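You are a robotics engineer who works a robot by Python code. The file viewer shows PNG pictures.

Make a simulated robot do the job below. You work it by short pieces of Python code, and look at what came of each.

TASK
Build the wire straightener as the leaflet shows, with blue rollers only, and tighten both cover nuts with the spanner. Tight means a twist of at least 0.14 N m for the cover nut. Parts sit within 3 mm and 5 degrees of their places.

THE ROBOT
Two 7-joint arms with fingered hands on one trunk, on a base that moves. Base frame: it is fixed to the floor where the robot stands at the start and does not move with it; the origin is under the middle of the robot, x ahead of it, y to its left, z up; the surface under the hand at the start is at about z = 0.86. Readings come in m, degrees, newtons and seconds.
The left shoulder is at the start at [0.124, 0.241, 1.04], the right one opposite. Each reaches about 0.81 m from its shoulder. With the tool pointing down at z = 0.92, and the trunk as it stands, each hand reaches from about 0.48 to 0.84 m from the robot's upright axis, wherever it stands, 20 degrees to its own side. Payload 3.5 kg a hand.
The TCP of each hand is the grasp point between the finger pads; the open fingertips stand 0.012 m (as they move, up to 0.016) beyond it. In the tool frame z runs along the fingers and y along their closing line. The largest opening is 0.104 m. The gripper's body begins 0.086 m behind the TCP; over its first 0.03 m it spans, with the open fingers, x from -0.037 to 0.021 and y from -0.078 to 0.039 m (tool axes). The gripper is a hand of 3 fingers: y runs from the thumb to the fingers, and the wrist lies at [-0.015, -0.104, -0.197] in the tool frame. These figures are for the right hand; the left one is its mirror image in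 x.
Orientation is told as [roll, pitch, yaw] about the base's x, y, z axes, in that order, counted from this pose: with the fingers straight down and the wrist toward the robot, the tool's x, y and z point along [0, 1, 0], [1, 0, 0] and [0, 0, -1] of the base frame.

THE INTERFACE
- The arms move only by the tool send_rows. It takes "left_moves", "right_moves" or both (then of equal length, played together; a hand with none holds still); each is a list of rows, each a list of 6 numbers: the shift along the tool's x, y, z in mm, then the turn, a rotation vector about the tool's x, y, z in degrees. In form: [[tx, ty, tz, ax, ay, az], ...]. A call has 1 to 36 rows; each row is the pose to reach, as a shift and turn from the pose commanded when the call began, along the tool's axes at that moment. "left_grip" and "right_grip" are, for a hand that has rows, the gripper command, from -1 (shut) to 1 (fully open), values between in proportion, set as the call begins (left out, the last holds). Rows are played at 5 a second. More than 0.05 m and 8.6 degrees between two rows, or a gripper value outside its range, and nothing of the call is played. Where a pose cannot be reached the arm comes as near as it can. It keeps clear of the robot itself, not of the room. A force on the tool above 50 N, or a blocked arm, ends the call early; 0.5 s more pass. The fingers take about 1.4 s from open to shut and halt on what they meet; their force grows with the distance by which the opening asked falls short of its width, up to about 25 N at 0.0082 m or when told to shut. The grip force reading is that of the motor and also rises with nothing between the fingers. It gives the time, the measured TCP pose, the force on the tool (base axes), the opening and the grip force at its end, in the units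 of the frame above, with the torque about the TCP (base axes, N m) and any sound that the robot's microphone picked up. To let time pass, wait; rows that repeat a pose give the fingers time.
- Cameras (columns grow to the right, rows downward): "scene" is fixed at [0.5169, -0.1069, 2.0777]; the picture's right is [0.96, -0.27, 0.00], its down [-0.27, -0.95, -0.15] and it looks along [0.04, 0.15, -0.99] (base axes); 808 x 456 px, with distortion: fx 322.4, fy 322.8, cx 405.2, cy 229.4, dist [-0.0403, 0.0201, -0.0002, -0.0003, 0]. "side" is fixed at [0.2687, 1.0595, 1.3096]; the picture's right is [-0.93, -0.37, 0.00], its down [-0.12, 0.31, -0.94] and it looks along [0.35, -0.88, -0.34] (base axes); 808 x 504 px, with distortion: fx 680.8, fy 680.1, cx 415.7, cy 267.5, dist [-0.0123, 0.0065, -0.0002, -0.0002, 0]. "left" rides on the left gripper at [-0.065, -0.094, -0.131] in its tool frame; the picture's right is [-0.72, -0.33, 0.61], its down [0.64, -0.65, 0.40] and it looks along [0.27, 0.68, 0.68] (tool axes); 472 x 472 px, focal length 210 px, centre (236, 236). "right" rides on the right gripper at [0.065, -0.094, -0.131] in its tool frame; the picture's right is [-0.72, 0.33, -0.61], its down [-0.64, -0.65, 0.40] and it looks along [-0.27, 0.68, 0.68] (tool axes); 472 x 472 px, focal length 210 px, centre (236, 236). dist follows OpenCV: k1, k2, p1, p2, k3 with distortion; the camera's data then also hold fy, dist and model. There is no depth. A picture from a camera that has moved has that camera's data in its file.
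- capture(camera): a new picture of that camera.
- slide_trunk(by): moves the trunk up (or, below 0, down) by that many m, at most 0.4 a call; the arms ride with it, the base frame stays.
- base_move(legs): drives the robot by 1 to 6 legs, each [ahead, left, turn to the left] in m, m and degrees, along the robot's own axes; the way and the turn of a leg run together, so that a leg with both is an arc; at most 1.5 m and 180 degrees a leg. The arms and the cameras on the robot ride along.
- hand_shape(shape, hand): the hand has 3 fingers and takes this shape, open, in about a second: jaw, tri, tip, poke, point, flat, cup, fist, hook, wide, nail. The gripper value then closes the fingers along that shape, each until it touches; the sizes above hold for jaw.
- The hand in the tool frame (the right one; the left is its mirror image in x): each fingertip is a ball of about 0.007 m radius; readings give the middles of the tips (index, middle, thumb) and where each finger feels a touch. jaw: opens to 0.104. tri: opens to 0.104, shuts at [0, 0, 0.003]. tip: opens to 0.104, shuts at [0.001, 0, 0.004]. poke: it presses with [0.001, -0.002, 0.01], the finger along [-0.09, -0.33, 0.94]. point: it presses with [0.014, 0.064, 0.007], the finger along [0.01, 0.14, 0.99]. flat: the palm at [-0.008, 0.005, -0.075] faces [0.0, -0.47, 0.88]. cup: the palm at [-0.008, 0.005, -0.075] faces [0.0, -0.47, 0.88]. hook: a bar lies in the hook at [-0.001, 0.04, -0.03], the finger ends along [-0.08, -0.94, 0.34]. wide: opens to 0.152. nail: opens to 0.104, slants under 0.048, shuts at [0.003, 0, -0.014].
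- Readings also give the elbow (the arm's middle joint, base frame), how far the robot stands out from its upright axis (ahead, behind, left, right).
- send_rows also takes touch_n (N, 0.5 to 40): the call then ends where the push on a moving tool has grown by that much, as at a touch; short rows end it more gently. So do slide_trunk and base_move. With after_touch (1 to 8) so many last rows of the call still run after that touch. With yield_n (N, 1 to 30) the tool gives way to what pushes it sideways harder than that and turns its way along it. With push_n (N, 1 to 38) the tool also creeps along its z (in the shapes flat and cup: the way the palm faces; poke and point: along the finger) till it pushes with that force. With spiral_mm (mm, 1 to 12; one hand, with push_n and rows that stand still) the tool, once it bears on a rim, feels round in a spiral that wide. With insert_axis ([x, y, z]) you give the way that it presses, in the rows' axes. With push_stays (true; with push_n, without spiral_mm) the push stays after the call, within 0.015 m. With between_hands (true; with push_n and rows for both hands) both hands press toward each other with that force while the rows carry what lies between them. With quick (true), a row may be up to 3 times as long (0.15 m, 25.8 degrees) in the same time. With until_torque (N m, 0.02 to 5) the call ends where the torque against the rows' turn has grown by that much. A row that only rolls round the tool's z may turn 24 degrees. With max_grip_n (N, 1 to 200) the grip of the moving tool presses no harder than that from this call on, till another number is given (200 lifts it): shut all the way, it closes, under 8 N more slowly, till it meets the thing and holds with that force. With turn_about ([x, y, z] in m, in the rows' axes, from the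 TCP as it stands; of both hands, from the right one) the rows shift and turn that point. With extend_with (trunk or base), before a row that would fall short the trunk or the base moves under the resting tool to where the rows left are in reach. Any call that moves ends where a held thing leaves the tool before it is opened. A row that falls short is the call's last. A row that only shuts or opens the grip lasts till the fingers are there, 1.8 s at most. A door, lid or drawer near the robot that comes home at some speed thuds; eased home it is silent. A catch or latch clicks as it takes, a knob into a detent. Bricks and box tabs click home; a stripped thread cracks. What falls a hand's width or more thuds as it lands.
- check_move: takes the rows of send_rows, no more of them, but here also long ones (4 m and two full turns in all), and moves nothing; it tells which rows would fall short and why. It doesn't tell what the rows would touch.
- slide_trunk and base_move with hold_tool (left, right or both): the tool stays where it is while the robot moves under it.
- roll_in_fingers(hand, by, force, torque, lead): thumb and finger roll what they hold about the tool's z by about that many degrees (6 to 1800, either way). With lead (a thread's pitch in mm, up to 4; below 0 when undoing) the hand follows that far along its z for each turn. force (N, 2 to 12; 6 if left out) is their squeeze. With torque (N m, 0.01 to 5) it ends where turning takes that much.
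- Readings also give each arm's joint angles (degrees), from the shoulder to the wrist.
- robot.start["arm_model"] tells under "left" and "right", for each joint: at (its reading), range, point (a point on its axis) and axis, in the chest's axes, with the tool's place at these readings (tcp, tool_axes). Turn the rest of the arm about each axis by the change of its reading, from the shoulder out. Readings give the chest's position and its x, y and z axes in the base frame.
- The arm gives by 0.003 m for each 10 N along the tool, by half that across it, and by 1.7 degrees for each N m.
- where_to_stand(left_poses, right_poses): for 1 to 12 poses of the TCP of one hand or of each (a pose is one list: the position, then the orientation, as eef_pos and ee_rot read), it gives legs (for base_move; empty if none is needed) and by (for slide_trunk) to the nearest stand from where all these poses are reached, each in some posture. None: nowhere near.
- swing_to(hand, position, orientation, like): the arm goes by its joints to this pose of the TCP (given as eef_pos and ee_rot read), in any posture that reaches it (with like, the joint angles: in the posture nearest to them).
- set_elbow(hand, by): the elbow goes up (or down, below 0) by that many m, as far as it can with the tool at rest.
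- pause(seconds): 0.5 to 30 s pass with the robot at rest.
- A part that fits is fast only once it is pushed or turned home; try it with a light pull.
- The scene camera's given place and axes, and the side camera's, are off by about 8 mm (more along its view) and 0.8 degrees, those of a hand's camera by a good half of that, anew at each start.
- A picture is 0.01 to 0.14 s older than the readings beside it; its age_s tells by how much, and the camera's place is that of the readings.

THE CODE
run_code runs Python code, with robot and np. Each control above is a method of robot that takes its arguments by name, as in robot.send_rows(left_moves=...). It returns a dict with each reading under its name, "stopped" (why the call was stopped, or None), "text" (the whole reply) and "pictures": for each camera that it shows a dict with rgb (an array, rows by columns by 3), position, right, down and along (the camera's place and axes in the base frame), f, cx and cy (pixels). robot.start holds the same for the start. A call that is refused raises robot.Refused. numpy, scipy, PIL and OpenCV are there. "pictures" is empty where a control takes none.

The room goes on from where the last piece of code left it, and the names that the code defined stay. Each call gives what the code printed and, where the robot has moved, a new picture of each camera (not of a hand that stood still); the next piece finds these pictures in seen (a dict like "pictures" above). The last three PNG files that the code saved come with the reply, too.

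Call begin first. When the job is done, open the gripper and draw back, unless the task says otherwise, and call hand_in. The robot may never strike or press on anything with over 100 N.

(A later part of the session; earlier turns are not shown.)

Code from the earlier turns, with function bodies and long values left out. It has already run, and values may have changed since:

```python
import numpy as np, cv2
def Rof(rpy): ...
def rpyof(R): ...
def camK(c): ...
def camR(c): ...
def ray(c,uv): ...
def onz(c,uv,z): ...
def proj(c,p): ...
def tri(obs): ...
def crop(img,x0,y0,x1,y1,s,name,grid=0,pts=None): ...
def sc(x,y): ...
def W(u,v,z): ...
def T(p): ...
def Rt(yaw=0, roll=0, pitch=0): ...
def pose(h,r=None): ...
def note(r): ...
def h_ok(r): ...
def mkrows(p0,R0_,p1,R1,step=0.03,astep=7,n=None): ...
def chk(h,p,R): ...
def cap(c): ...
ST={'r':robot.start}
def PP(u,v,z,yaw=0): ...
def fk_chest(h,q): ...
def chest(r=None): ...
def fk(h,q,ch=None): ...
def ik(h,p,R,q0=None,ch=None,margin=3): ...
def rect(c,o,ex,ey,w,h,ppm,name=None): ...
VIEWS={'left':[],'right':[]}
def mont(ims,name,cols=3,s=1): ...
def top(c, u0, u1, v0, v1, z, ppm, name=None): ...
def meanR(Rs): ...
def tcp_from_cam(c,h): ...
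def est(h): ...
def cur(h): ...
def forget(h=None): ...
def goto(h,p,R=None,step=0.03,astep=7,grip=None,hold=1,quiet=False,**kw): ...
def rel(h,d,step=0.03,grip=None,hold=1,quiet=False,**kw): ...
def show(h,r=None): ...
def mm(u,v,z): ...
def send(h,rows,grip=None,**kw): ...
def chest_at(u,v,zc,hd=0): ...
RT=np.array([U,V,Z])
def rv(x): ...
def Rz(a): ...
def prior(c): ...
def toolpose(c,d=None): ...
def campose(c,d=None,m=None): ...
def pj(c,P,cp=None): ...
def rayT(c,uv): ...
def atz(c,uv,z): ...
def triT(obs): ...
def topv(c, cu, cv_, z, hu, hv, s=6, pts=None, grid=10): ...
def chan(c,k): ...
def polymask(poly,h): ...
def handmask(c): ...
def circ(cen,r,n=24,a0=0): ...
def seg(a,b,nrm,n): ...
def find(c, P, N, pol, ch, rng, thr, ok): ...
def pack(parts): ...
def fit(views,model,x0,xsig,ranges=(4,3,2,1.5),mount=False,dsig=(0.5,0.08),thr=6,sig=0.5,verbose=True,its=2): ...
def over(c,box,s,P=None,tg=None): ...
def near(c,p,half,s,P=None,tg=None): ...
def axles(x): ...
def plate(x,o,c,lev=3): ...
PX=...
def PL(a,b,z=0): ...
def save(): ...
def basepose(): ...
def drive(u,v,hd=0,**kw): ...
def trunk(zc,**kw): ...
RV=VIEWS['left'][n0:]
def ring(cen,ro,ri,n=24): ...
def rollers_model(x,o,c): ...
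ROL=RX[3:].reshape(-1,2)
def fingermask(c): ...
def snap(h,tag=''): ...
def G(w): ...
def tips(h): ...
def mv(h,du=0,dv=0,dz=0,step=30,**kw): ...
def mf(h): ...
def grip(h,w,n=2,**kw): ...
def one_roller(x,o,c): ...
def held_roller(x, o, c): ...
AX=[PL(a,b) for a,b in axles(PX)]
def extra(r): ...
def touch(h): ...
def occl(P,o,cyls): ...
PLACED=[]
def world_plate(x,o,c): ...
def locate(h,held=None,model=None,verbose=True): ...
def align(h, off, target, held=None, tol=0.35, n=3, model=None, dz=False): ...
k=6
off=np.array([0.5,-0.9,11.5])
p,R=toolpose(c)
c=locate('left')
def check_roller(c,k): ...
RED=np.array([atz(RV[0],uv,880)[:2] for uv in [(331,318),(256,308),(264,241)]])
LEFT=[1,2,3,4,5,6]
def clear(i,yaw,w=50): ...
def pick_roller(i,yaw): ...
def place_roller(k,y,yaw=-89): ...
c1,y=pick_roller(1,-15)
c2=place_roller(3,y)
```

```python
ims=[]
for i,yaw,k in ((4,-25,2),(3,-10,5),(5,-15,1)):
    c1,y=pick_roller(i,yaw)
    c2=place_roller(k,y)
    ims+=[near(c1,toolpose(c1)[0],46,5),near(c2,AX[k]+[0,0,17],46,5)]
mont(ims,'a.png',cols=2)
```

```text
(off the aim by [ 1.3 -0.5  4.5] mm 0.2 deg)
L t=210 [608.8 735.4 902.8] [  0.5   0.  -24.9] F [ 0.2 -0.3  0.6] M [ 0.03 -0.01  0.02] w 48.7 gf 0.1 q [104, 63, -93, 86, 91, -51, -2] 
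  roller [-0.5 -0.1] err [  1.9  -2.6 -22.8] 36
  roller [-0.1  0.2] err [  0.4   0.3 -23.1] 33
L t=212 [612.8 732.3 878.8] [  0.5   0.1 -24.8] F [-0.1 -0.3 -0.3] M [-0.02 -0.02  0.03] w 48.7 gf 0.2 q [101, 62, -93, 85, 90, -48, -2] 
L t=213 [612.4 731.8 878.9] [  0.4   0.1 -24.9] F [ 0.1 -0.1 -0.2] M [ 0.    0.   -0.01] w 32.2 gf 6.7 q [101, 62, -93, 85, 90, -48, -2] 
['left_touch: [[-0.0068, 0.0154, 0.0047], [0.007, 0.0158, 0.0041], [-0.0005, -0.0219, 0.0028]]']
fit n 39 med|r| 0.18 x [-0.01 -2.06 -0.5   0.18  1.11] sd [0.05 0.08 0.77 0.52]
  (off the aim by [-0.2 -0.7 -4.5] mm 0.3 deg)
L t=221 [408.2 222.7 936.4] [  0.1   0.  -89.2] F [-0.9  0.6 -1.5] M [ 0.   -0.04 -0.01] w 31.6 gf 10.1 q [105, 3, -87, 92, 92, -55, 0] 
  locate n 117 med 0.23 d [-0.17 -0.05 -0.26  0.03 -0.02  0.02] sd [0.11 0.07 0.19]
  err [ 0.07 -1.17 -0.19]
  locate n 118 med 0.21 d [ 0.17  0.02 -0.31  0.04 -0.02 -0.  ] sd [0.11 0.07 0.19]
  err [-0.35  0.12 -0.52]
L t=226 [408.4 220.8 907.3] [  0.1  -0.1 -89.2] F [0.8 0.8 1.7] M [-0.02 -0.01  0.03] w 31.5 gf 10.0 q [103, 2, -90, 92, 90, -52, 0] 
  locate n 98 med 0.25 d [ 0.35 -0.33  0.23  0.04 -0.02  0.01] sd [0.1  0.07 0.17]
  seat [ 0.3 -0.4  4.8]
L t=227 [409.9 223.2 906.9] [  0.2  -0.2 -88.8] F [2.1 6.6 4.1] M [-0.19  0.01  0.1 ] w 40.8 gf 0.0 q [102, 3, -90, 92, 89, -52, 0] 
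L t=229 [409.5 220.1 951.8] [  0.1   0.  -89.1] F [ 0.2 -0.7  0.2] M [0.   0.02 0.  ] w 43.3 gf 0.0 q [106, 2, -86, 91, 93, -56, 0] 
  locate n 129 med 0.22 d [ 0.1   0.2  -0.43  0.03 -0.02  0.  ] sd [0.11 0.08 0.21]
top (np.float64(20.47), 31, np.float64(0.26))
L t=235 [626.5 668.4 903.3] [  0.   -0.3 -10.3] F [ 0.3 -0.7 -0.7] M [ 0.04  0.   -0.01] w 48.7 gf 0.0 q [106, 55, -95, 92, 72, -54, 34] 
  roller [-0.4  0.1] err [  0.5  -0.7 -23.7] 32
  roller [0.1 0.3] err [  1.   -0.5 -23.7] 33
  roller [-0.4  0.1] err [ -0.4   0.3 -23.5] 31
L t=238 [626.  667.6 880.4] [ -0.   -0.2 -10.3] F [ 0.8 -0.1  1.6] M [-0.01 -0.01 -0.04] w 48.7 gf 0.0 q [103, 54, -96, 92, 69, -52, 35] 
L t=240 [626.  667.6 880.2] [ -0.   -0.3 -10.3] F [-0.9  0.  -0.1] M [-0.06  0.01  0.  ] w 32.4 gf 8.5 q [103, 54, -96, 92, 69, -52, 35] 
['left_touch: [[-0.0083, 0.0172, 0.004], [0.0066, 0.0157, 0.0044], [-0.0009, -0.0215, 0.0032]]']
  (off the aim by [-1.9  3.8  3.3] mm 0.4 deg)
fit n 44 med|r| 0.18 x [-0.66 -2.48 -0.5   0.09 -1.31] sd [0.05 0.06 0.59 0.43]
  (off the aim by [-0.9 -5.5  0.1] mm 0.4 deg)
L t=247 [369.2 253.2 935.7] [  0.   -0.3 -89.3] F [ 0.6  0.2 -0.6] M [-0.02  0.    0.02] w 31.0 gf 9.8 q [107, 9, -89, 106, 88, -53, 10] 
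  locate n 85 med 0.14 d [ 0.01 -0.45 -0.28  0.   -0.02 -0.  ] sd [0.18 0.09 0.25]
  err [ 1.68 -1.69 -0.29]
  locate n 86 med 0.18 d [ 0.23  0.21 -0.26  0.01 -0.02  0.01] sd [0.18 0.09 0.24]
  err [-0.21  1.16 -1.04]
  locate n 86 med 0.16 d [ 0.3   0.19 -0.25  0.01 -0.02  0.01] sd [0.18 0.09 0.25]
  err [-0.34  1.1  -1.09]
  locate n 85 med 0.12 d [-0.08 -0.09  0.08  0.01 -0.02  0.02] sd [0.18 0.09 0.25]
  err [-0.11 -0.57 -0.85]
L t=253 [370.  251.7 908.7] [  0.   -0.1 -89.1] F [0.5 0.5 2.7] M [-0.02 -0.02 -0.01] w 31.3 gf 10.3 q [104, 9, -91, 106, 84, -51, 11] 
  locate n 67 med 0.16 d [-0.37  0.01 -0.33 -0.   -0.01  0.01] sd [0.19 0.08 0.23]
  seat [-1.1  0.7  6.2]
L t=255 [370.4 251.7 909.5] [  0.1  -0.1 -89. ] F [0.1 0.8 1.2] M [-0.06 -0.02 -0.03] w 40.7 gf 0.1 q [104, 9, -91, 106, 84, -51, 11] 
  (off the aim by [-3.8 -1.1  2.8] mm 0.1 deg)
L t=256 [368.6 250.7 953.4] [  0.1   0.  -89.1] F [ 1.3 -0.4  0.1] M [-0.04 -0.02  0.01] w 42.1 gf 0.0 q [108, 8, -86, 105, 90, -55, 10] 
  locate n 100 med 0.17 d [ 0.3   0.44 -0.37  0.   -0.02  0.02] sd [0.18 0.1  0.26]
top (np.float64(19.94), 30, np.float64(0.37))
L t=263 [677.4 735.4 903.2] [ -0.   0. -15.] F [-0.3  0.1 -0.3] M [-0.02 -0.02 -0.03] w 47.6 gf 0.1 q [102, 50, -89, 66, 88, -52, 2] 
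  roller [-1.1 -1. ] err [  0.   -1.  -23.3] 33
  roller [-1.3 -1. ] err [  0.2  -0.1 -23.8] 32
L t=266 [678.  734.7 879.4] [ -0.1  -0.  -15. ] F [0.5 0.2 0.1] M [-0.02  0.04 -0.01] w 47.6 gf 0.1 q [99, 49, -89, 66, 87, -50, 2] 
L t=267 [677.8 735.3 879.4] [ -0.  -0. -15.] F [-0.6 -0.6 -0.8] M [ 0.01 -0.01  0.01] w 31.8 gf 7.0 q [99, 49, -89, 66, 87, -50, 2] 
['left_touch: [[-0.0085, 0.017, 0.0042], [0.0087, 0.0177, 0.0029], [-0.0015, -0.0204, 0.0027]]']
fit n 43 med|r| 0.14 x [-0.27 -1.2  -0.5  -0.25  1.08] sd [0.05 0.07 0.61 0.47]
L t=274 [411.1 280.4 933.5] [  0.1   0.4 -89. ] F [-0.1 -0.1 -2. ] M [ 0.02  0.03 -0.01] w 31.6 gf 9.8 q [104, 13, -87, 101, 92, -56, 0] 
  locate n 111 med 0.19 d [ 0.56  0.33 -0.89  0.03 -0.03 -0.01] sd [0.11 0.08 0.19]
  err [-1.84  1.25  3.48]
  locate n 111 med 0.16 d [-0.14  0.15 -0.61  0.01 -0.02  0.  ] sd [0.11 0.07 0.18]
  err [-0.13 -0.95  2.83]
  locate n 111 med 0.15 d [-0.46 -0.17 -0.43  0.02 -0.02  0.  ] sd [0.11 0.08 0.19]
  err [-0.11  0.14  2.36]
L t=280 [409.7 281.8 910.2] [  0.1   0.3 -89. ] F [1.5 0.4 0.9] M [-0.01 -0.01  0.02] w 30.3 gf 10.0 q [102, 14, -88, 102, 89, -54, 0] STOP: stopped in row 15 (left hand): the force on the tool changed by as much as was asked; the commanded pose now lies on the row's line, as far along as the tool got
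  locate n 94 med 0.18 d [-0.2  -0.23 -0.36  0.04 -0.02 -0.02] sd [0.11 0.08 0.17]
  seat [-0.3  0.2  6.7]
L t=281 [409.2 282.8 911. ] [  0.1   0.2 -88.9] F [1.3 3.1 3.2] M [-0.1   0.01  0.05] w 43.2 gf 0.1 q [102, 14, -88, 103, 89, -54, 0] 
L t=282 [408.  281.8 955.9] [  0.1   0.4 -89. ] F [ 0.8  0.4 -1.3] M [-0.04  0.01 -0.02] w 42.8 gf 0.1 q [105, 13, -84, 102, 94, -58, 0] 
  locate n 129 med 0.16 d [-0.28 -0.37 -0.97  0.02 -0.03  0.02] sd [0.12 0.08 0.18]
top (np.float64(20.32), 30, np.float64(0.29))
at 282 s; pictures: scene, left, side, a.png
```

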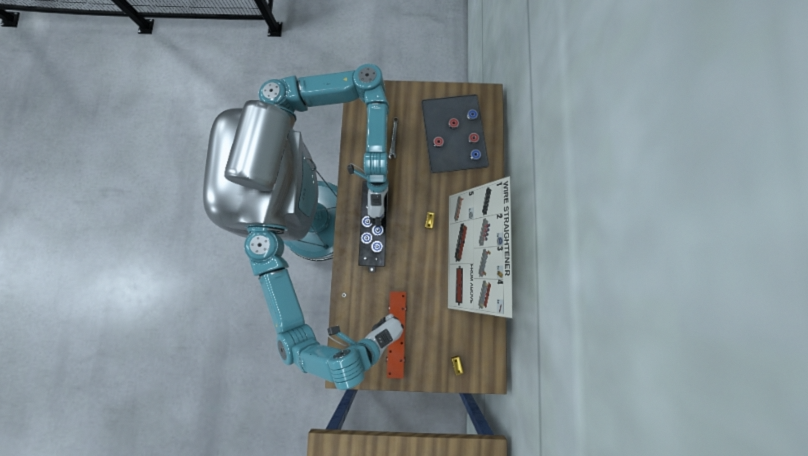

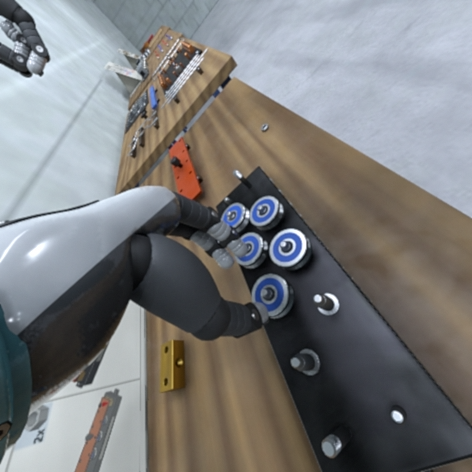

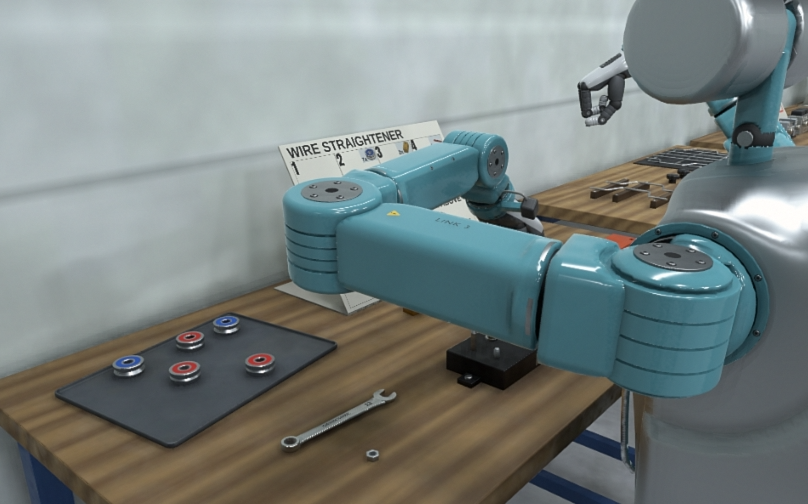

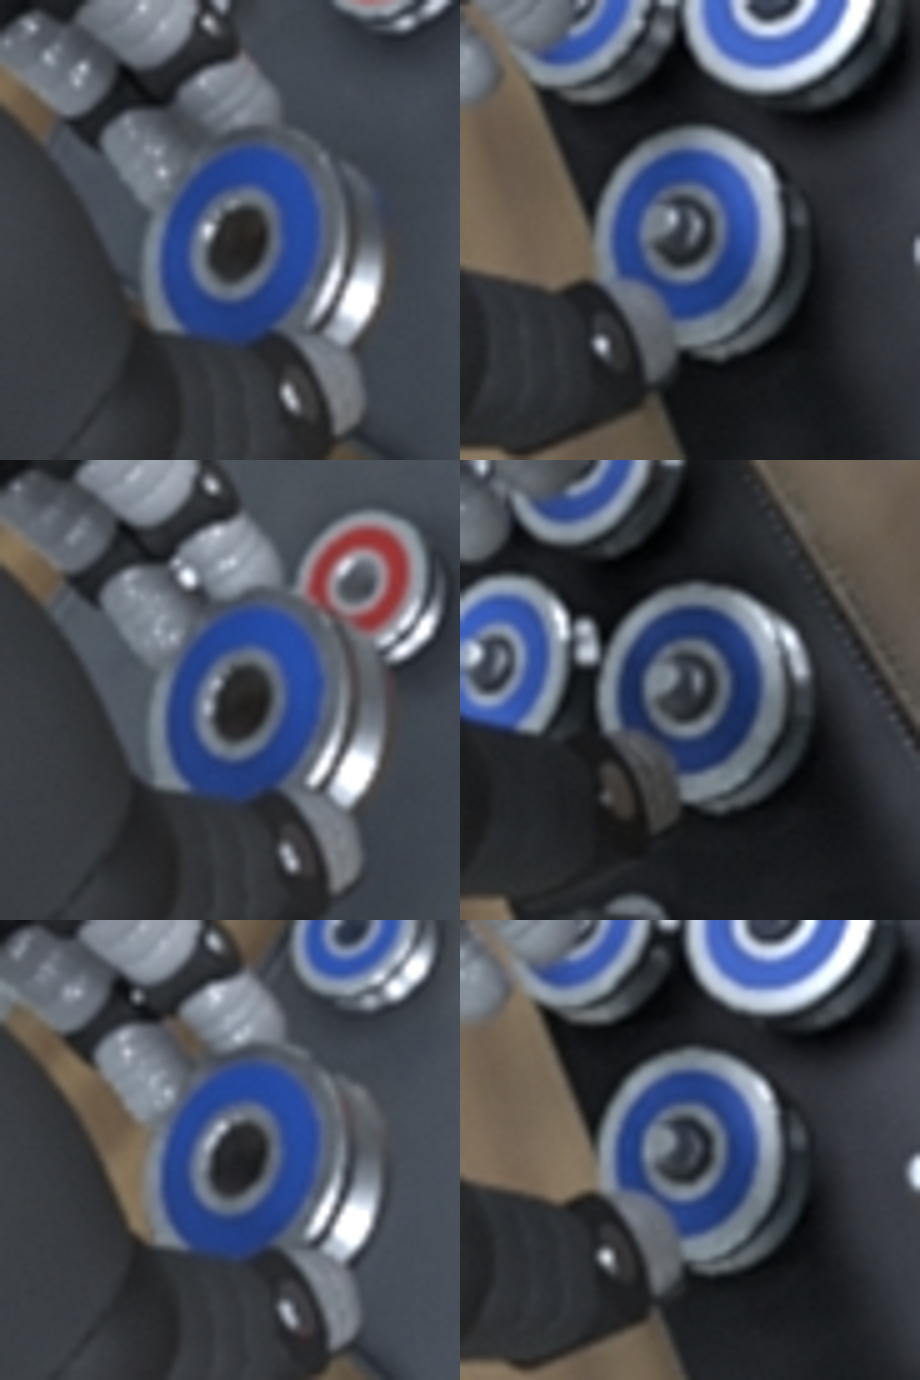

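```python
goto('left',mm(420,300,1000),quiet=True)
goto('left',mm(560,520,1040),Rt(-25),step=0.04)
drive(0.005,0.39,0); trunk(1.065)
for i in (2,6):
    for yaw in (-10,0,10):
        q,e=ik('left',mm(*ROL[i],880),Rt(yaw)); print(i,yaw,np.round(q),round(e,1),chk('left',mm(*ROL[i],950),Rt(yaw)).split('\n')[0][:150])
for k in (4,0): print(k,np.round(ik('left',mm(*AX[k][:2],935),Rt(-89))[0]),chk('left',mm(*AX[k][:2],935),Rt(-89)).split('\n')[0][:200])
show('left');show('right')
```

```text
L t=286 [ 557.4  521.6 1040.9] [  0.    0.1 -25.1] F [ 0.6 -0.3 -0.6] M [-0.01 -0.01  0.01] w 42.6 gf 0.1 q [119, 43, -87, 103, 83, -71, 38] 
base [ 0.007  0.389 -0.2  ] chest [0.086 0.392 1.108]  
chest [0.104 0.391 1.063]  
2 -10 [ 99.  13. -65.  45.  56. -66.  20.] 0.0 every row is in reach
2 0 [ 99.  12. -68.  46.  51. -69.  33.] 0.0 every row is in reach
2 10 [100.   9. -70.  44.  47. -72.  45.] 0.0 every row is in reach
6 -10 [ 95.  30. -56.  48.  62. -67.   2.] 0.0 every row is in reach
6 0 [ 95.  31. -61.  52.  57. -68.  17.] 0.0 every row is in reach
6 10 [ 96.  31. -64.  54.  52. -70.  31.] 0.0 every row is in reach
4 [ 99.  14. -69. 119.  84. -74.  15.] every row is in reach
0 [ 96.  19. -65. 115.  87. -77.   5.] every row is in reach
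L t=288 [576.2 532.6 998.3] [ -0.   -0.2 -25.3] F [-0.7  0.4 -0.1] M [ 0.02 -0.02 -0.01] w 42.6 gf 0.1 q [99, 38, -54, 107, 70, -92, 36] 
R t=288 [ 486.2  -69.3 1088.1] [ 0.1 -0.4 29.9] F [0.2 0.2 0.4] M [ 0.02 -0.04  0.  ] w 0.1 gf 0.1 q [89, 66, -15, 87, 88, -113, -12]
at 288 s; pictures: scene, right, left, side
```

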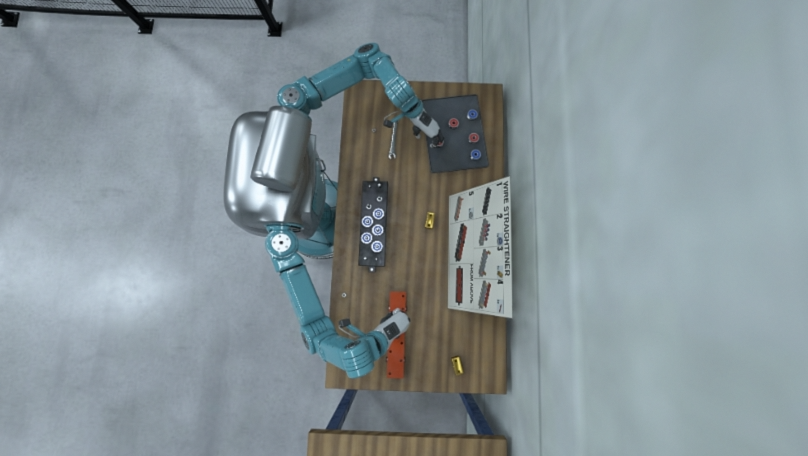

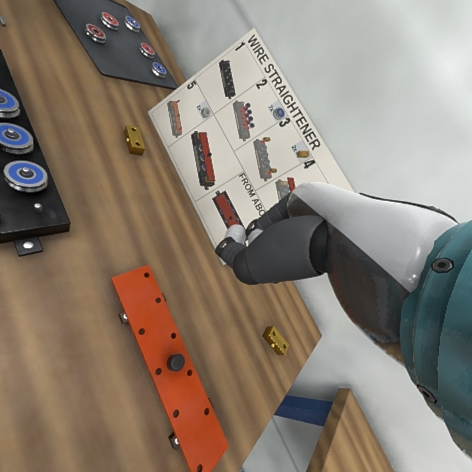

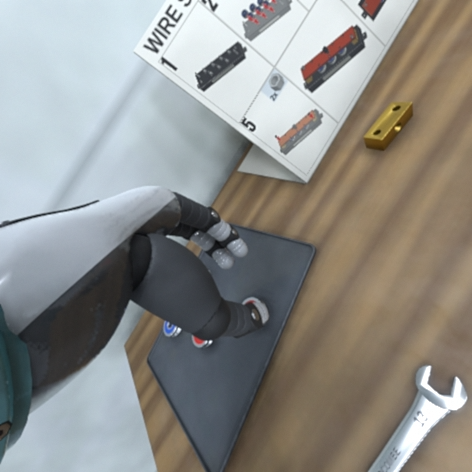

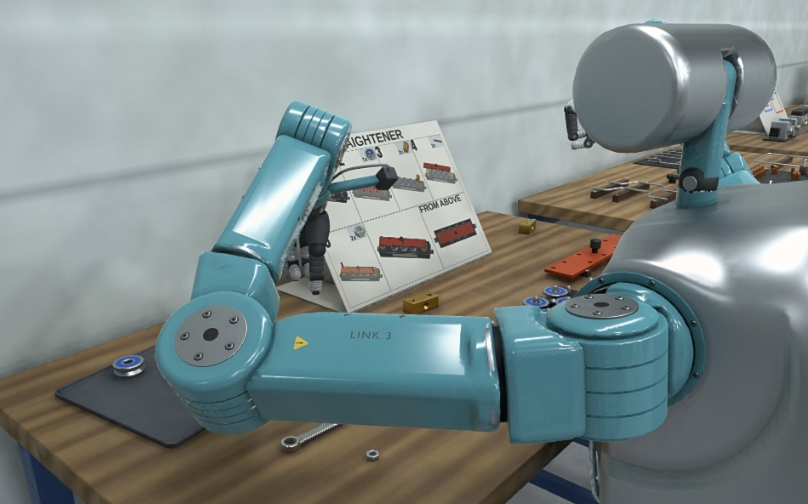

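```python
ims=[]
for i,yaw,k in ((2,-3,4),(6,0,0)):
    c1,y=pick_roller(i,yaw)
    c2=place_roller(k,y)
    ims+=[near(c1,toolpose(c1)[0],46,5),near(c2,AX[k]+[0,0,17],46,5)]
mont(ims,'a.png',cols=2)
goto('left',mm(420,380,985),Rt(-50),hold=2)
c=locate('left'); print([check_roller(c,k) for k in range(7)])
```

```text
(off the aim by [ 0.8  1.5 -4.2] mm 0.3 deg)
  (off the aim by [-0.  -1.2  4.6] mm 0.5 deg)
L t=292 [777.6 531.3 902.2] [-0.  -0.3 -2.7] F [-0.5 -0.1  0.3] M [ 0.01 -0.02  0.01] w 48.5 gf 0.1 q [100, 12, -64, 46, 51, -70, 29] 
  roller [-0.5  0.1] err [  0.8  -2.5 -22.1] 36
  roller [-0.9 -0.1] err [ -0.4  -0.  -21.8] 32
L t=295 [778.1 528.  879.2] [-0.  -0.3 -2.8] F [-0.5  1.1 -0.2] M [ 0.04  0.05 -0.02] w 48.5 gf 0.1 q [97, 12, -64, 47, 49, -68, 30] 
L t=296 [778.2 528.2 879.4] [-0.  -0.4 -2.8] F [-0.3 -0.4  0.6] M [-0.   -0.03  0.  ] w 31.7 gf 7.1 q [97, 12, -64, 47, 49, -68, 30] 
['left_touch: [[-0.0066, 0.0156, 0.004], [0.0061, 0.016, 0.004], [-0.0009, -0.0219, 0.0034]]']
fit n 39 med|r| 0.19 x [ 1.66 -2.04 -0.5   0.9  -0.38] sd [0.05 0.08 0.73 0.54]
L t=303 [370.  311.1 936.2] [ -0.2  -0.2 -89.2] F [ 0.4  0.3 -1.1] M [0.01 0.   0.01] w 30.3 gf 9.3 q [91, 10, -62, 118, 80, -82, 14] 
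  locate n 76 med 0.10 d [-0.42  0.07  0.11  0.01 -0.    0.02] sd [0.19 0.08 0.23]
  err [-0.44  0.49 -0.73]
  locate n 75 med 0.10 d [-0.28  0.27 -0.21  0.01 -0.    0.02] sd [0.19 0.08 0.23]
  err [ 0.61  0.48 -1.72]
  locate n 72 med 0.10 d [-0.76  0.8  -0.17  0.01  0.    0.02] sd [0.2  0.08 0.25]
  err [ 0.58 -0.92 -2.06]
  locate n 76 med 0.12 d [-0.32  0.44 -0.05  0.02 -0.01  0.02] sd [0.19 0.08 0.23]
  err [-0.41 -0.01 -1.93]
L t=309 [369.9 311.2 907.3] [ -0.2  -0.4 -89.2] F [0.5 0.7 1.9] M [-0.1  -0.03  0.04] w 32.2 gf 9.7 q [87, 12, -65, 120, 76, -80, 13] 
  locate n 55 med 0.19 d [-0.26 -0.08  0.37  0.02 -0.02  0.02] sd [0.23 0.07 0.24]
  seat [ 0.5 -0.3  5.4]
L t=311 [369.9 313.2 908.7] [ -0.2  -0.6 -88.9] F [1.6 5.3 6.1] M [-0.28 -0.06  0.09] w 40.2 gf 0.0 q [87, 12, -64, 120, 76, -80, 13] 
L t=313 [368.1 311.  951.2] [ -0.3  -0.2 -89.2] F [ 0.4 -0.6  0.3] M [0.02 0.03 0.03] w 42.7 gf 0.0 q [93, 9, -60, 118, 81, -83, 14] 
  locate n 79 med 0.15 d [-0.51  0.08  0.05  0.02 -0.01  0.03] sd [0.19 0.09 0.24]
top (np.float64(19.71), 26, np.float64(0.52))
  (off the aim by [-2.4  2.4  3.1] mm 0.4 deg)
L t=319 [770.1 696.9 902.7] [ 0.1 -0.1  0.2] F [-0.3 -0.3  0.1] M [-0.02  0.02  0.01] w 49.2 gf 0.0 q [95, 28, -53, 50, 52, -71, 15] 
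  roller [-1.5 -0.8] err [ -1.8  -0.7 -22.1] 31
  roller [-0.8 -0.7] err [  0.1   1.  -24.1] 32
  roller [-0.9 -0.4] err [  0.2  -0.3 -23.3] 32
L t=322 [770.  697.2 880. ] [ 0.  -0.1  0.2] F [-0.2  0.  -0.4] M [-0.01 -0.04  0.01] w 49.2 gf 0.0 q [93, 30, -56, 52, 53, -69, 16] 
L t=324 [769.9 697.2 880.1] [ 0.  -0.1  0.2] F [-0.5 -0.6  0.5] M [-0.01 -0.    0.  ] w 34.2 gf 6.6 q [93, 30, -56, 52, 53, -69, 16] 
['left_touch: [[-0.0071, 0.0167, 0.0033], [0.0075, 0.017, 0.0036], [0.0009, -0.0221, 0.003]]']
fit n 47 med|r| 0.16 x [-0.64 -3.14 -0.5  -0.3  -0.62] sd [0.04 0.07 0.59 0.4 ]
L t=332 [412.1 340.6 934. ] [  0.   0. -89.] F [ 0.2  0.5 -1.3] M [ 0.01 -0.01 -0.02] w 31.2 gf 9.7 q [88, 14, -57, 114, 82, -85, 4] 
  locate n 65 med 0.17 d [ 0.13 -0.88  0.08  0.02 -0.01 -0.01] sd [0.17 0.17 0.31]
  err [-1.52  0.51  1.5 ]
  locate n 63 med 0.17 d [ 0.5  -0.62 -0.3   0.03 -0.01 -0.01] sd [0.18 0.17 0.32]
  err [ 0.53 -0.48  0.74]
  locate n 63 med 0.20 d [ 0.11  0.06 -0.54  0.05 -0.01 -0.02] sd [0.17 0.17 0.31]
  err [-0.6  -0.38  1.38]
  locate n 63 med 0.20 d [ 0.12  0.18 -0.52  0.05 -0.01 -0.02] sd [0.18 0.18 0.32]
  err [-0.64 -0.52  1.4 ]
L t=337 [410.2 340.2 910.6] [  0.    0.1 -89. ] F [0.3 0.5 1.2] M [0.06 0.02 0.01] w 31.1 gf 10.0 q [85, 15, -59, 116, 79, -83, 3] STOP: stopped in row 15 (left hand): the force on the tool changed by as much as was asked; the commanded pose now lies on the row's line, as far along as the tool got
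  locate n 43 med 0.18 d [ 0.34 -0.11 -0.82  0.06  0.   -0.01] sd [0.2  0.22 0.3 ]
  seat [-0. -0.  7.]
L t=339 [412.  336.6 910.5] [  0.    0.  -88.7] F [  1.6 -10.5   2.1] M [ 0.1  -0.06  0.23] w 44.5 gf 0.1 q [85, 15, -59, 115, 78, -83, 4] 
L t=341 [411.5 340.5 953. ] [ -0.    0.1 -89. ] F [ 0.7 -0.7  0.3] M [ 0.06 -0.01 -0.03] w 43.6 gf 0.1 q [90, 13, -55, 113, 84, -86, 5] 
  locate n 73 med 0.14 d [ 0.25 -0.53  0.02  0.01 -0.01  0.  ] sd [0.18 0.18 0.33]
top (np.float64(20.83), 31, np.float64(0.37))
L t=343 [419.6 378.7 983.3] [ -0.3  -0.2 -50. ] F [ 0.6 -0.5 -0.3] M [ 0.01 -0.01 -0.06] w 43.3 gf 0.0 q [97, 18, -55, 126, 71, -97, 49] 
  locate n 109 med 0.17 d [ 0.26 -0.62  0.32 -0.02 -0.01  0.05] sd [0.19 0.13 0.29]
[(np.float64(21.15), 36, np.float64(0.18)), (np.float64(21.34), 36, np.float64(0.14)), (np.float64(21.13), 36, np.float64(0.11)), (np.float64(21.05), 36, np.float64(0.14)), (np.float64(20.12), 36, np.float64(0.28)), (np.float64(21.08), 36, np.float64(0.24)), (np.float64(21.02), 36, np.float64(0.13))]
at 343 s; pictures: scene, left, side, a.png
```

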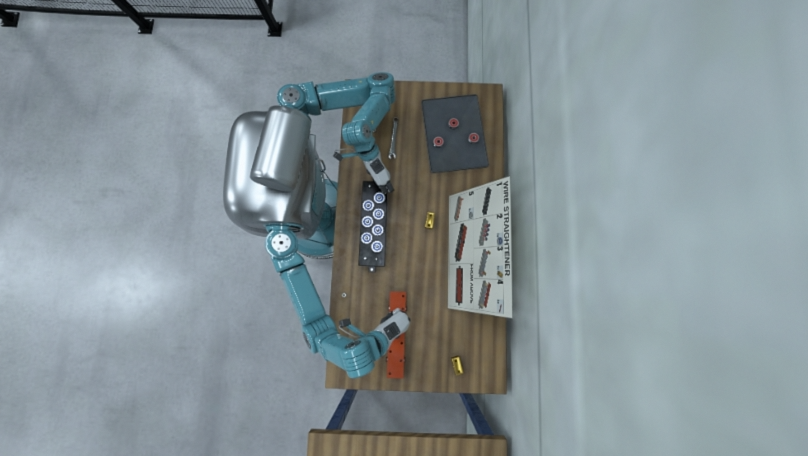

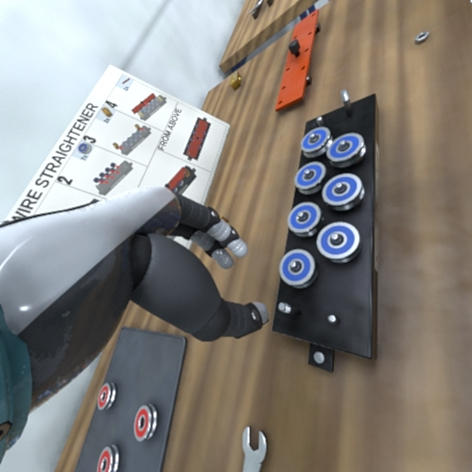

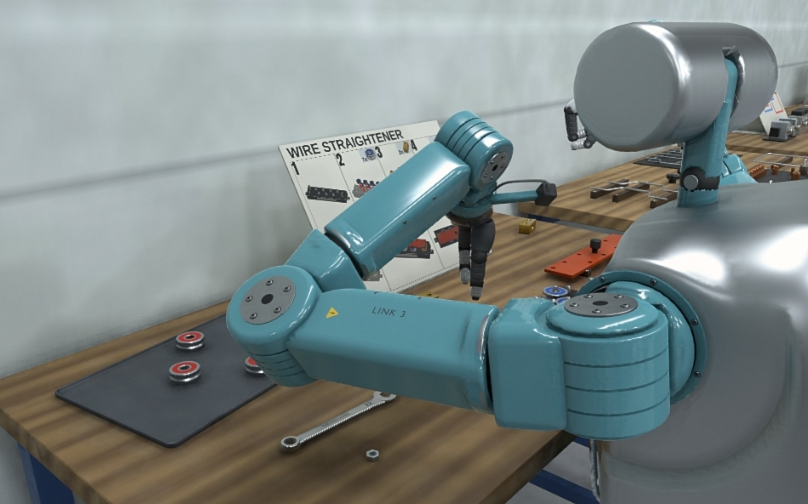

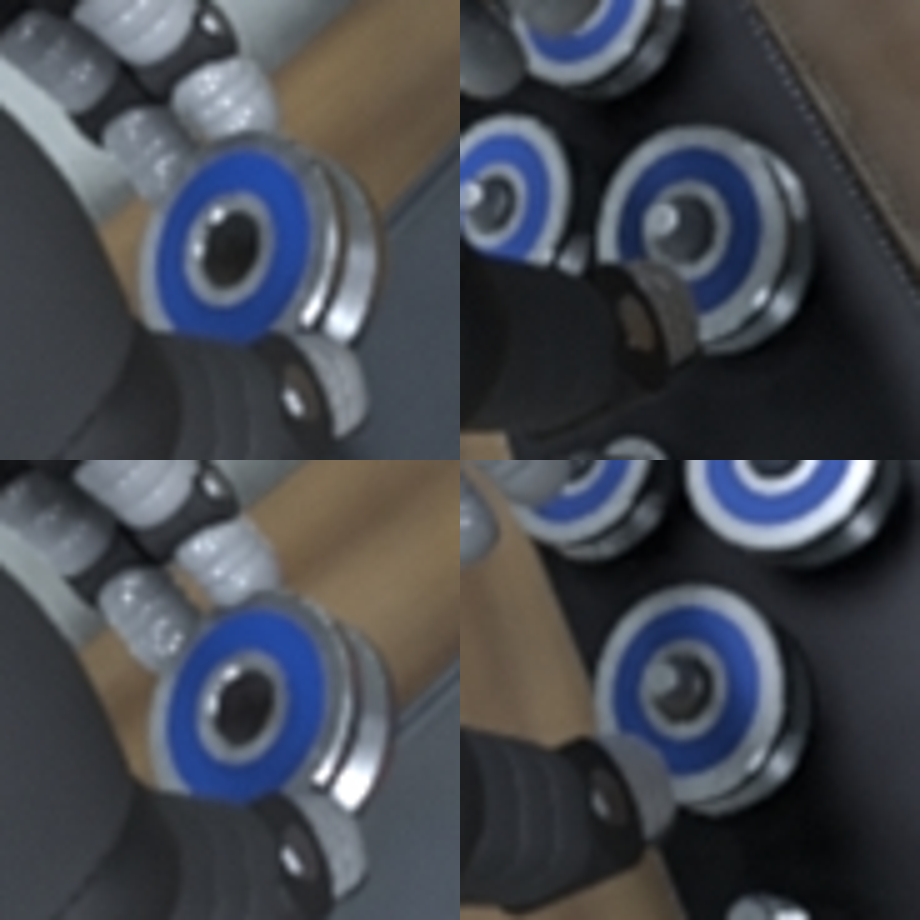

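```python
drive(-0.03,0.33,0); trunk(1.12)
n0=len(VIEWS['left'])
for (u,v,z,yaw) in [(590,290,975,-10),(605,268,930,-10),(600,262,960,-60),(612,240,960,-100)]:
    goto('left',mm(u,v,z),Rt(yaw),hold=2); snap('left')
GV=VIEWS['left'][n0:]
mont([near(c,[605,267,880],50,6) for c in GV]+[topv(c,605,267,888,50,50,6) for c in GV[:2]],'a.png',cols=3)
```

```text
base [-0.028  0.334 -0.3  ] chest [0.066 0.332 1.065]  
chest [0.044 0.332 1.121]  
L t=348 [591.5 290.7 977.9] [  0.1  -0.3 -10.1] F [ 0.2  0.3 -0.1] M [-0.01  0.01  0.01] w 43.2 gf 0.1 q [92, 1, -64, 74, 42, -89, 52] 
L t=349 [606.5 269.8 931.2] [  0.2  -0.4 -10.1] F [-0.1  0.1  0.5] M [-0.03  0.01  0.03] w 43.2 gf 0.0 q [91, -1, -69, 66, 41, -81, 52] 
L t=351 [601.6 261.6 961.5] [  0.2  -0.3 -60.1] F [ 0.  -0.1 -0.4] M [ 0.   -0.01  0.  ] w 43.2 gf 0.2 q [93, 0, -60, 54, 72, -71, -11] 
  >> left hand out of reach, approached as far as the arm can: row 4 (row 4: the arm is stretched; short by 0.004 m and 6.0 degrees)
  (off the aim by [-4.3 11.2  2.7] mm 19.7 deg)
L t=352 [607.7 251.2 962.7] [  0.   -0.3 -80.3] F [-0.8 -1.   0.5] M [-0.03  0.    0.01] w 43.2 gf 0.1 q [103, -16, -59, 11, 90, -75, -55]
at 352 s; pictures: scene, right, left, side, a.png
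```

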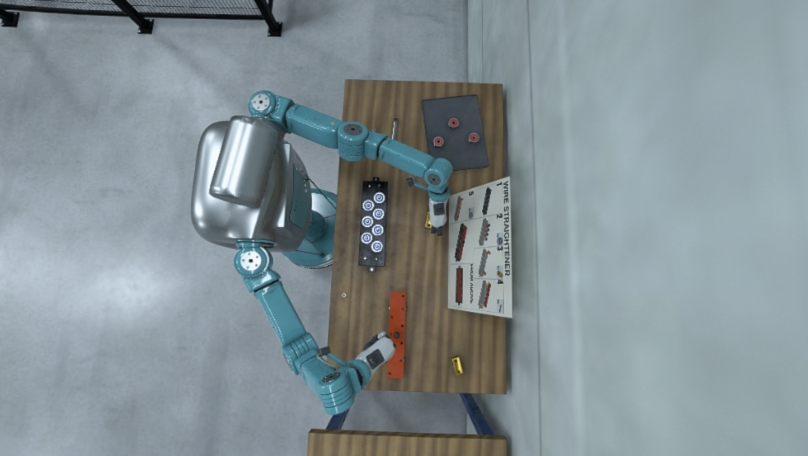

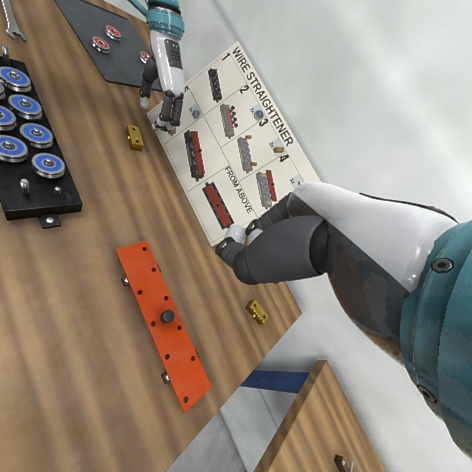

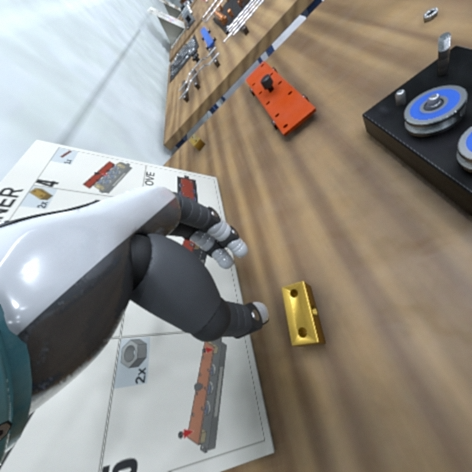

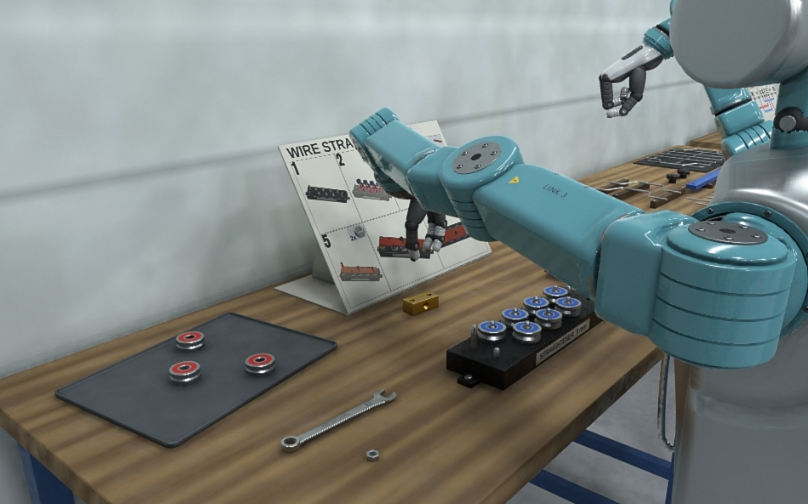

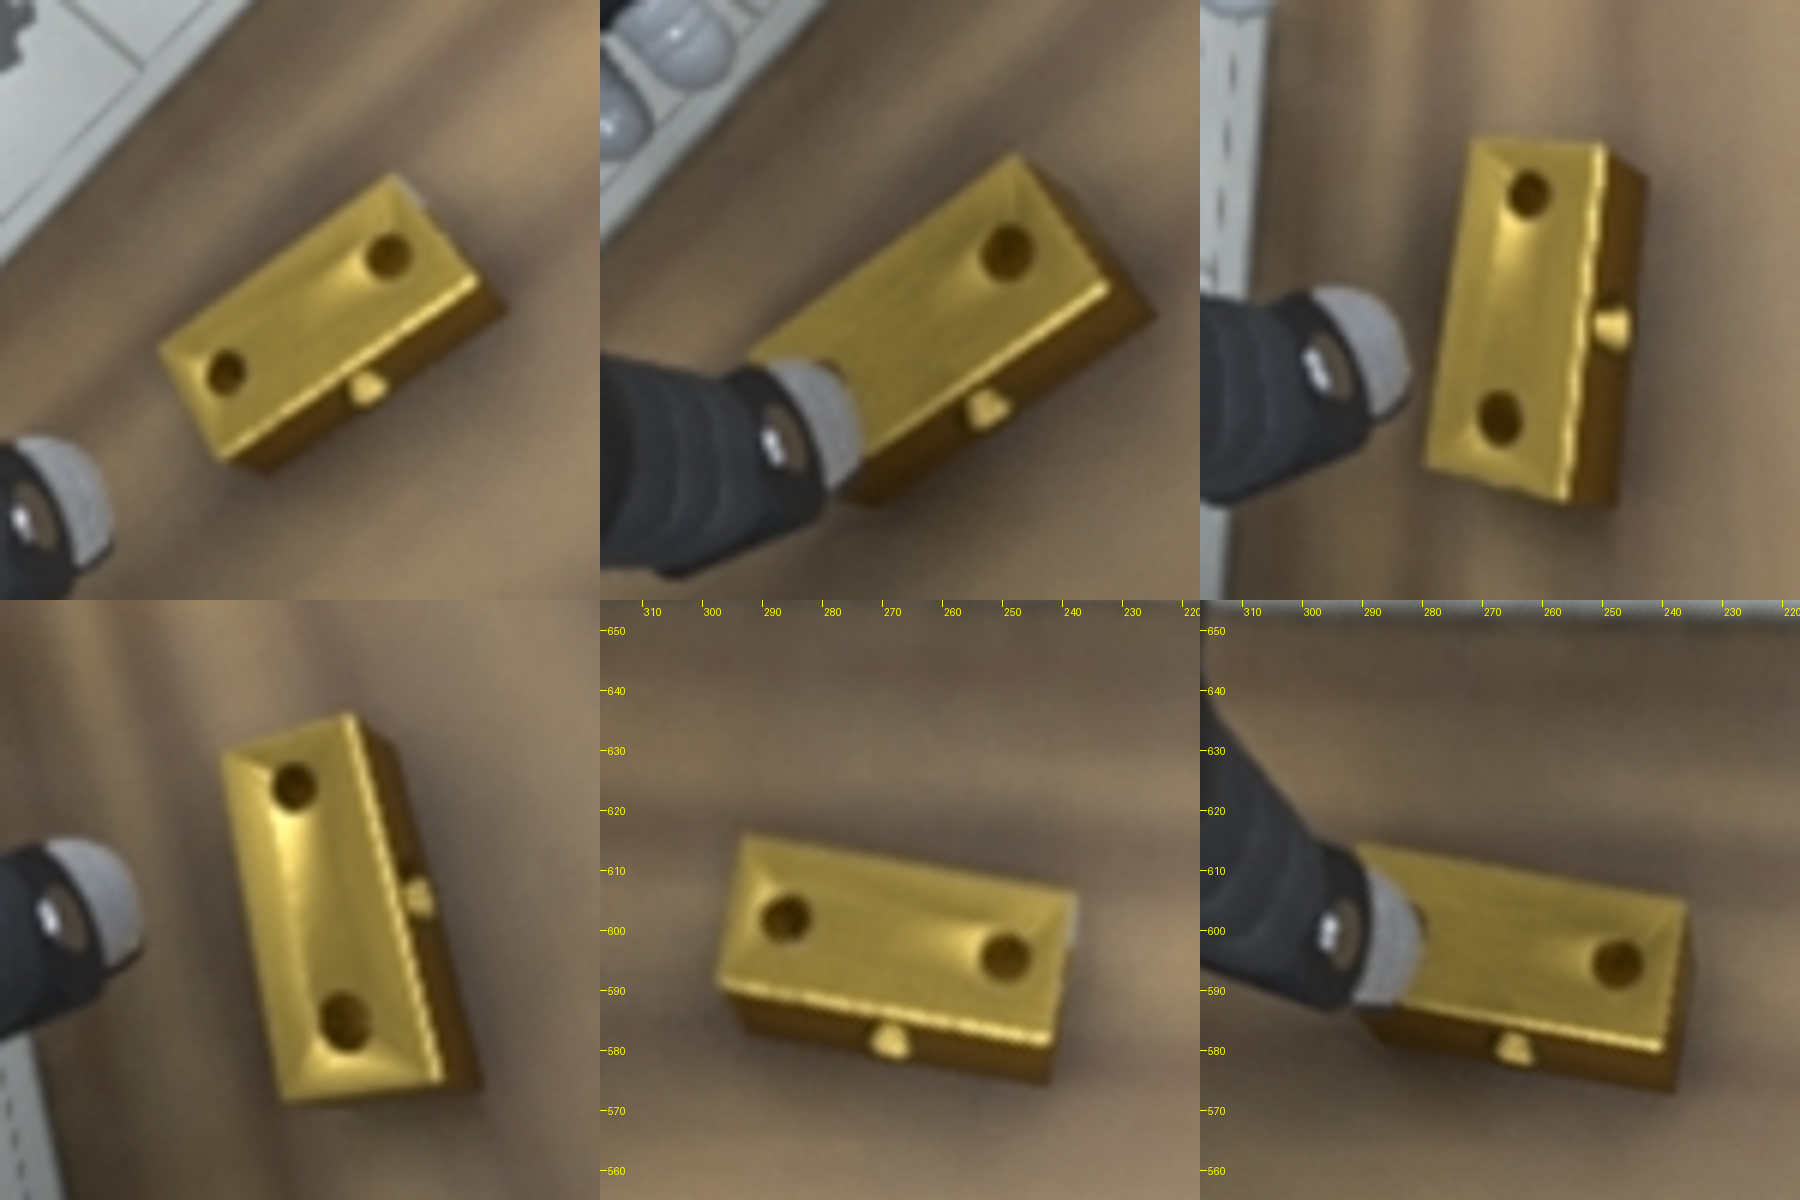

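```python
lib9=r'''
def box_parts(ol,hw,hl,H,ch='B',pol=1,n=(16,8),bottom=0.3):
    parts=[]
    for a,b,nn,k in (((hw,-hl,0),(hw,hl,0),(1,0,0),n[0]),((-hw,-hl,0),(-hw,hl,0),(-1,0,0),n[0]),((-hw,hl,0),(hw,hl,0),(0,1,0),n[1]),((-hw,-hl,0),(hw,-hl,0),(0,-1,0),n[1])):
        P,N=seg(a,b,nn,k); s=((ol-P)*N).sum(1)
        parts.append((P,N,pol,ch,s<-2,1.))
        if bottom: parts.append((P-[0,0,H],N,pol,ch,s>8,bottom))
    return parts
GD=[13,29,22,19,4.2]
def guide_local(ol,g):
    parts=box_parts(ol,g[0],g[1],g[2])
    for s in (1,-1):
        P,N=circ([0,s*g[3],0],g[4],16); parts.append((P,N,1,'R',True,1.))
    return pack(parts)
def guide_model(x,o,c):
    R=Rz(x[3]); P,N,pol,ch,ok,w=guide_local(R.T@(o-x[:3]),x[4:9]); return P@R.T+x[:3],N@R.T,pol,ch,ok,w
def inhand(x,c):
    # x: place in tool axes (mm), turn vector (deg); own axes: x = tool y, y = tool x, z up
    p,R=toolpose(c); return p+R@x[:3], R@rv(x[3:6])@np.array([[0,1,0],[1,0,0],[0,0,-1.]])
def held_guide(x,o,c):
    t,R=inhand(x,c); P,N,pol,ch,ok,w=guide_local(R.T@(o-t),GD); return P@R.T+t,N@R.T,pol,ch,ok,w
'''
open('lib9.py','w').write(lib9); exec(lib9)
goto('left',mm(600,268,960),Rt(-30))
vs=GV+[VIEWS['right'][i] for i in (0,1,6,7,13,14,15,20)]
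G1=fit(vs,guide_model,[601,267,885,-10]+GD,[8,8,8,5,2,3,4,1,1],ranges=(5,3,2,1.5),thr=5,dsig=(0.4,0.05))
mont([near(c,G1[:3],40,6,guide_model(G1,campose(c)[0],c)[0],c['last'][0]) for c in vs[:4]+vs[7:9]],'a.png',cols=3)
```

```text
L t=354 [600.  267.9 960. ] [  0.4  -0.1 -30.2] F [ 0.2  0.1 -0.3] M [-0.    0.01  0.01] w 43.2 gf 0.1 q [104, 4, -86, 68, 69, -64, 37] 
fit n 873 med|r| 0.24 x [601.45 267.68 881.49  -9.9   14.43  28.86  19.28  19.03   4.17] sd [0.26 0.15 0.31 0.14 0.1  0.12 0.25 0.06 0.04]
at 354 s; pictures: scene, left, side, a.png
```

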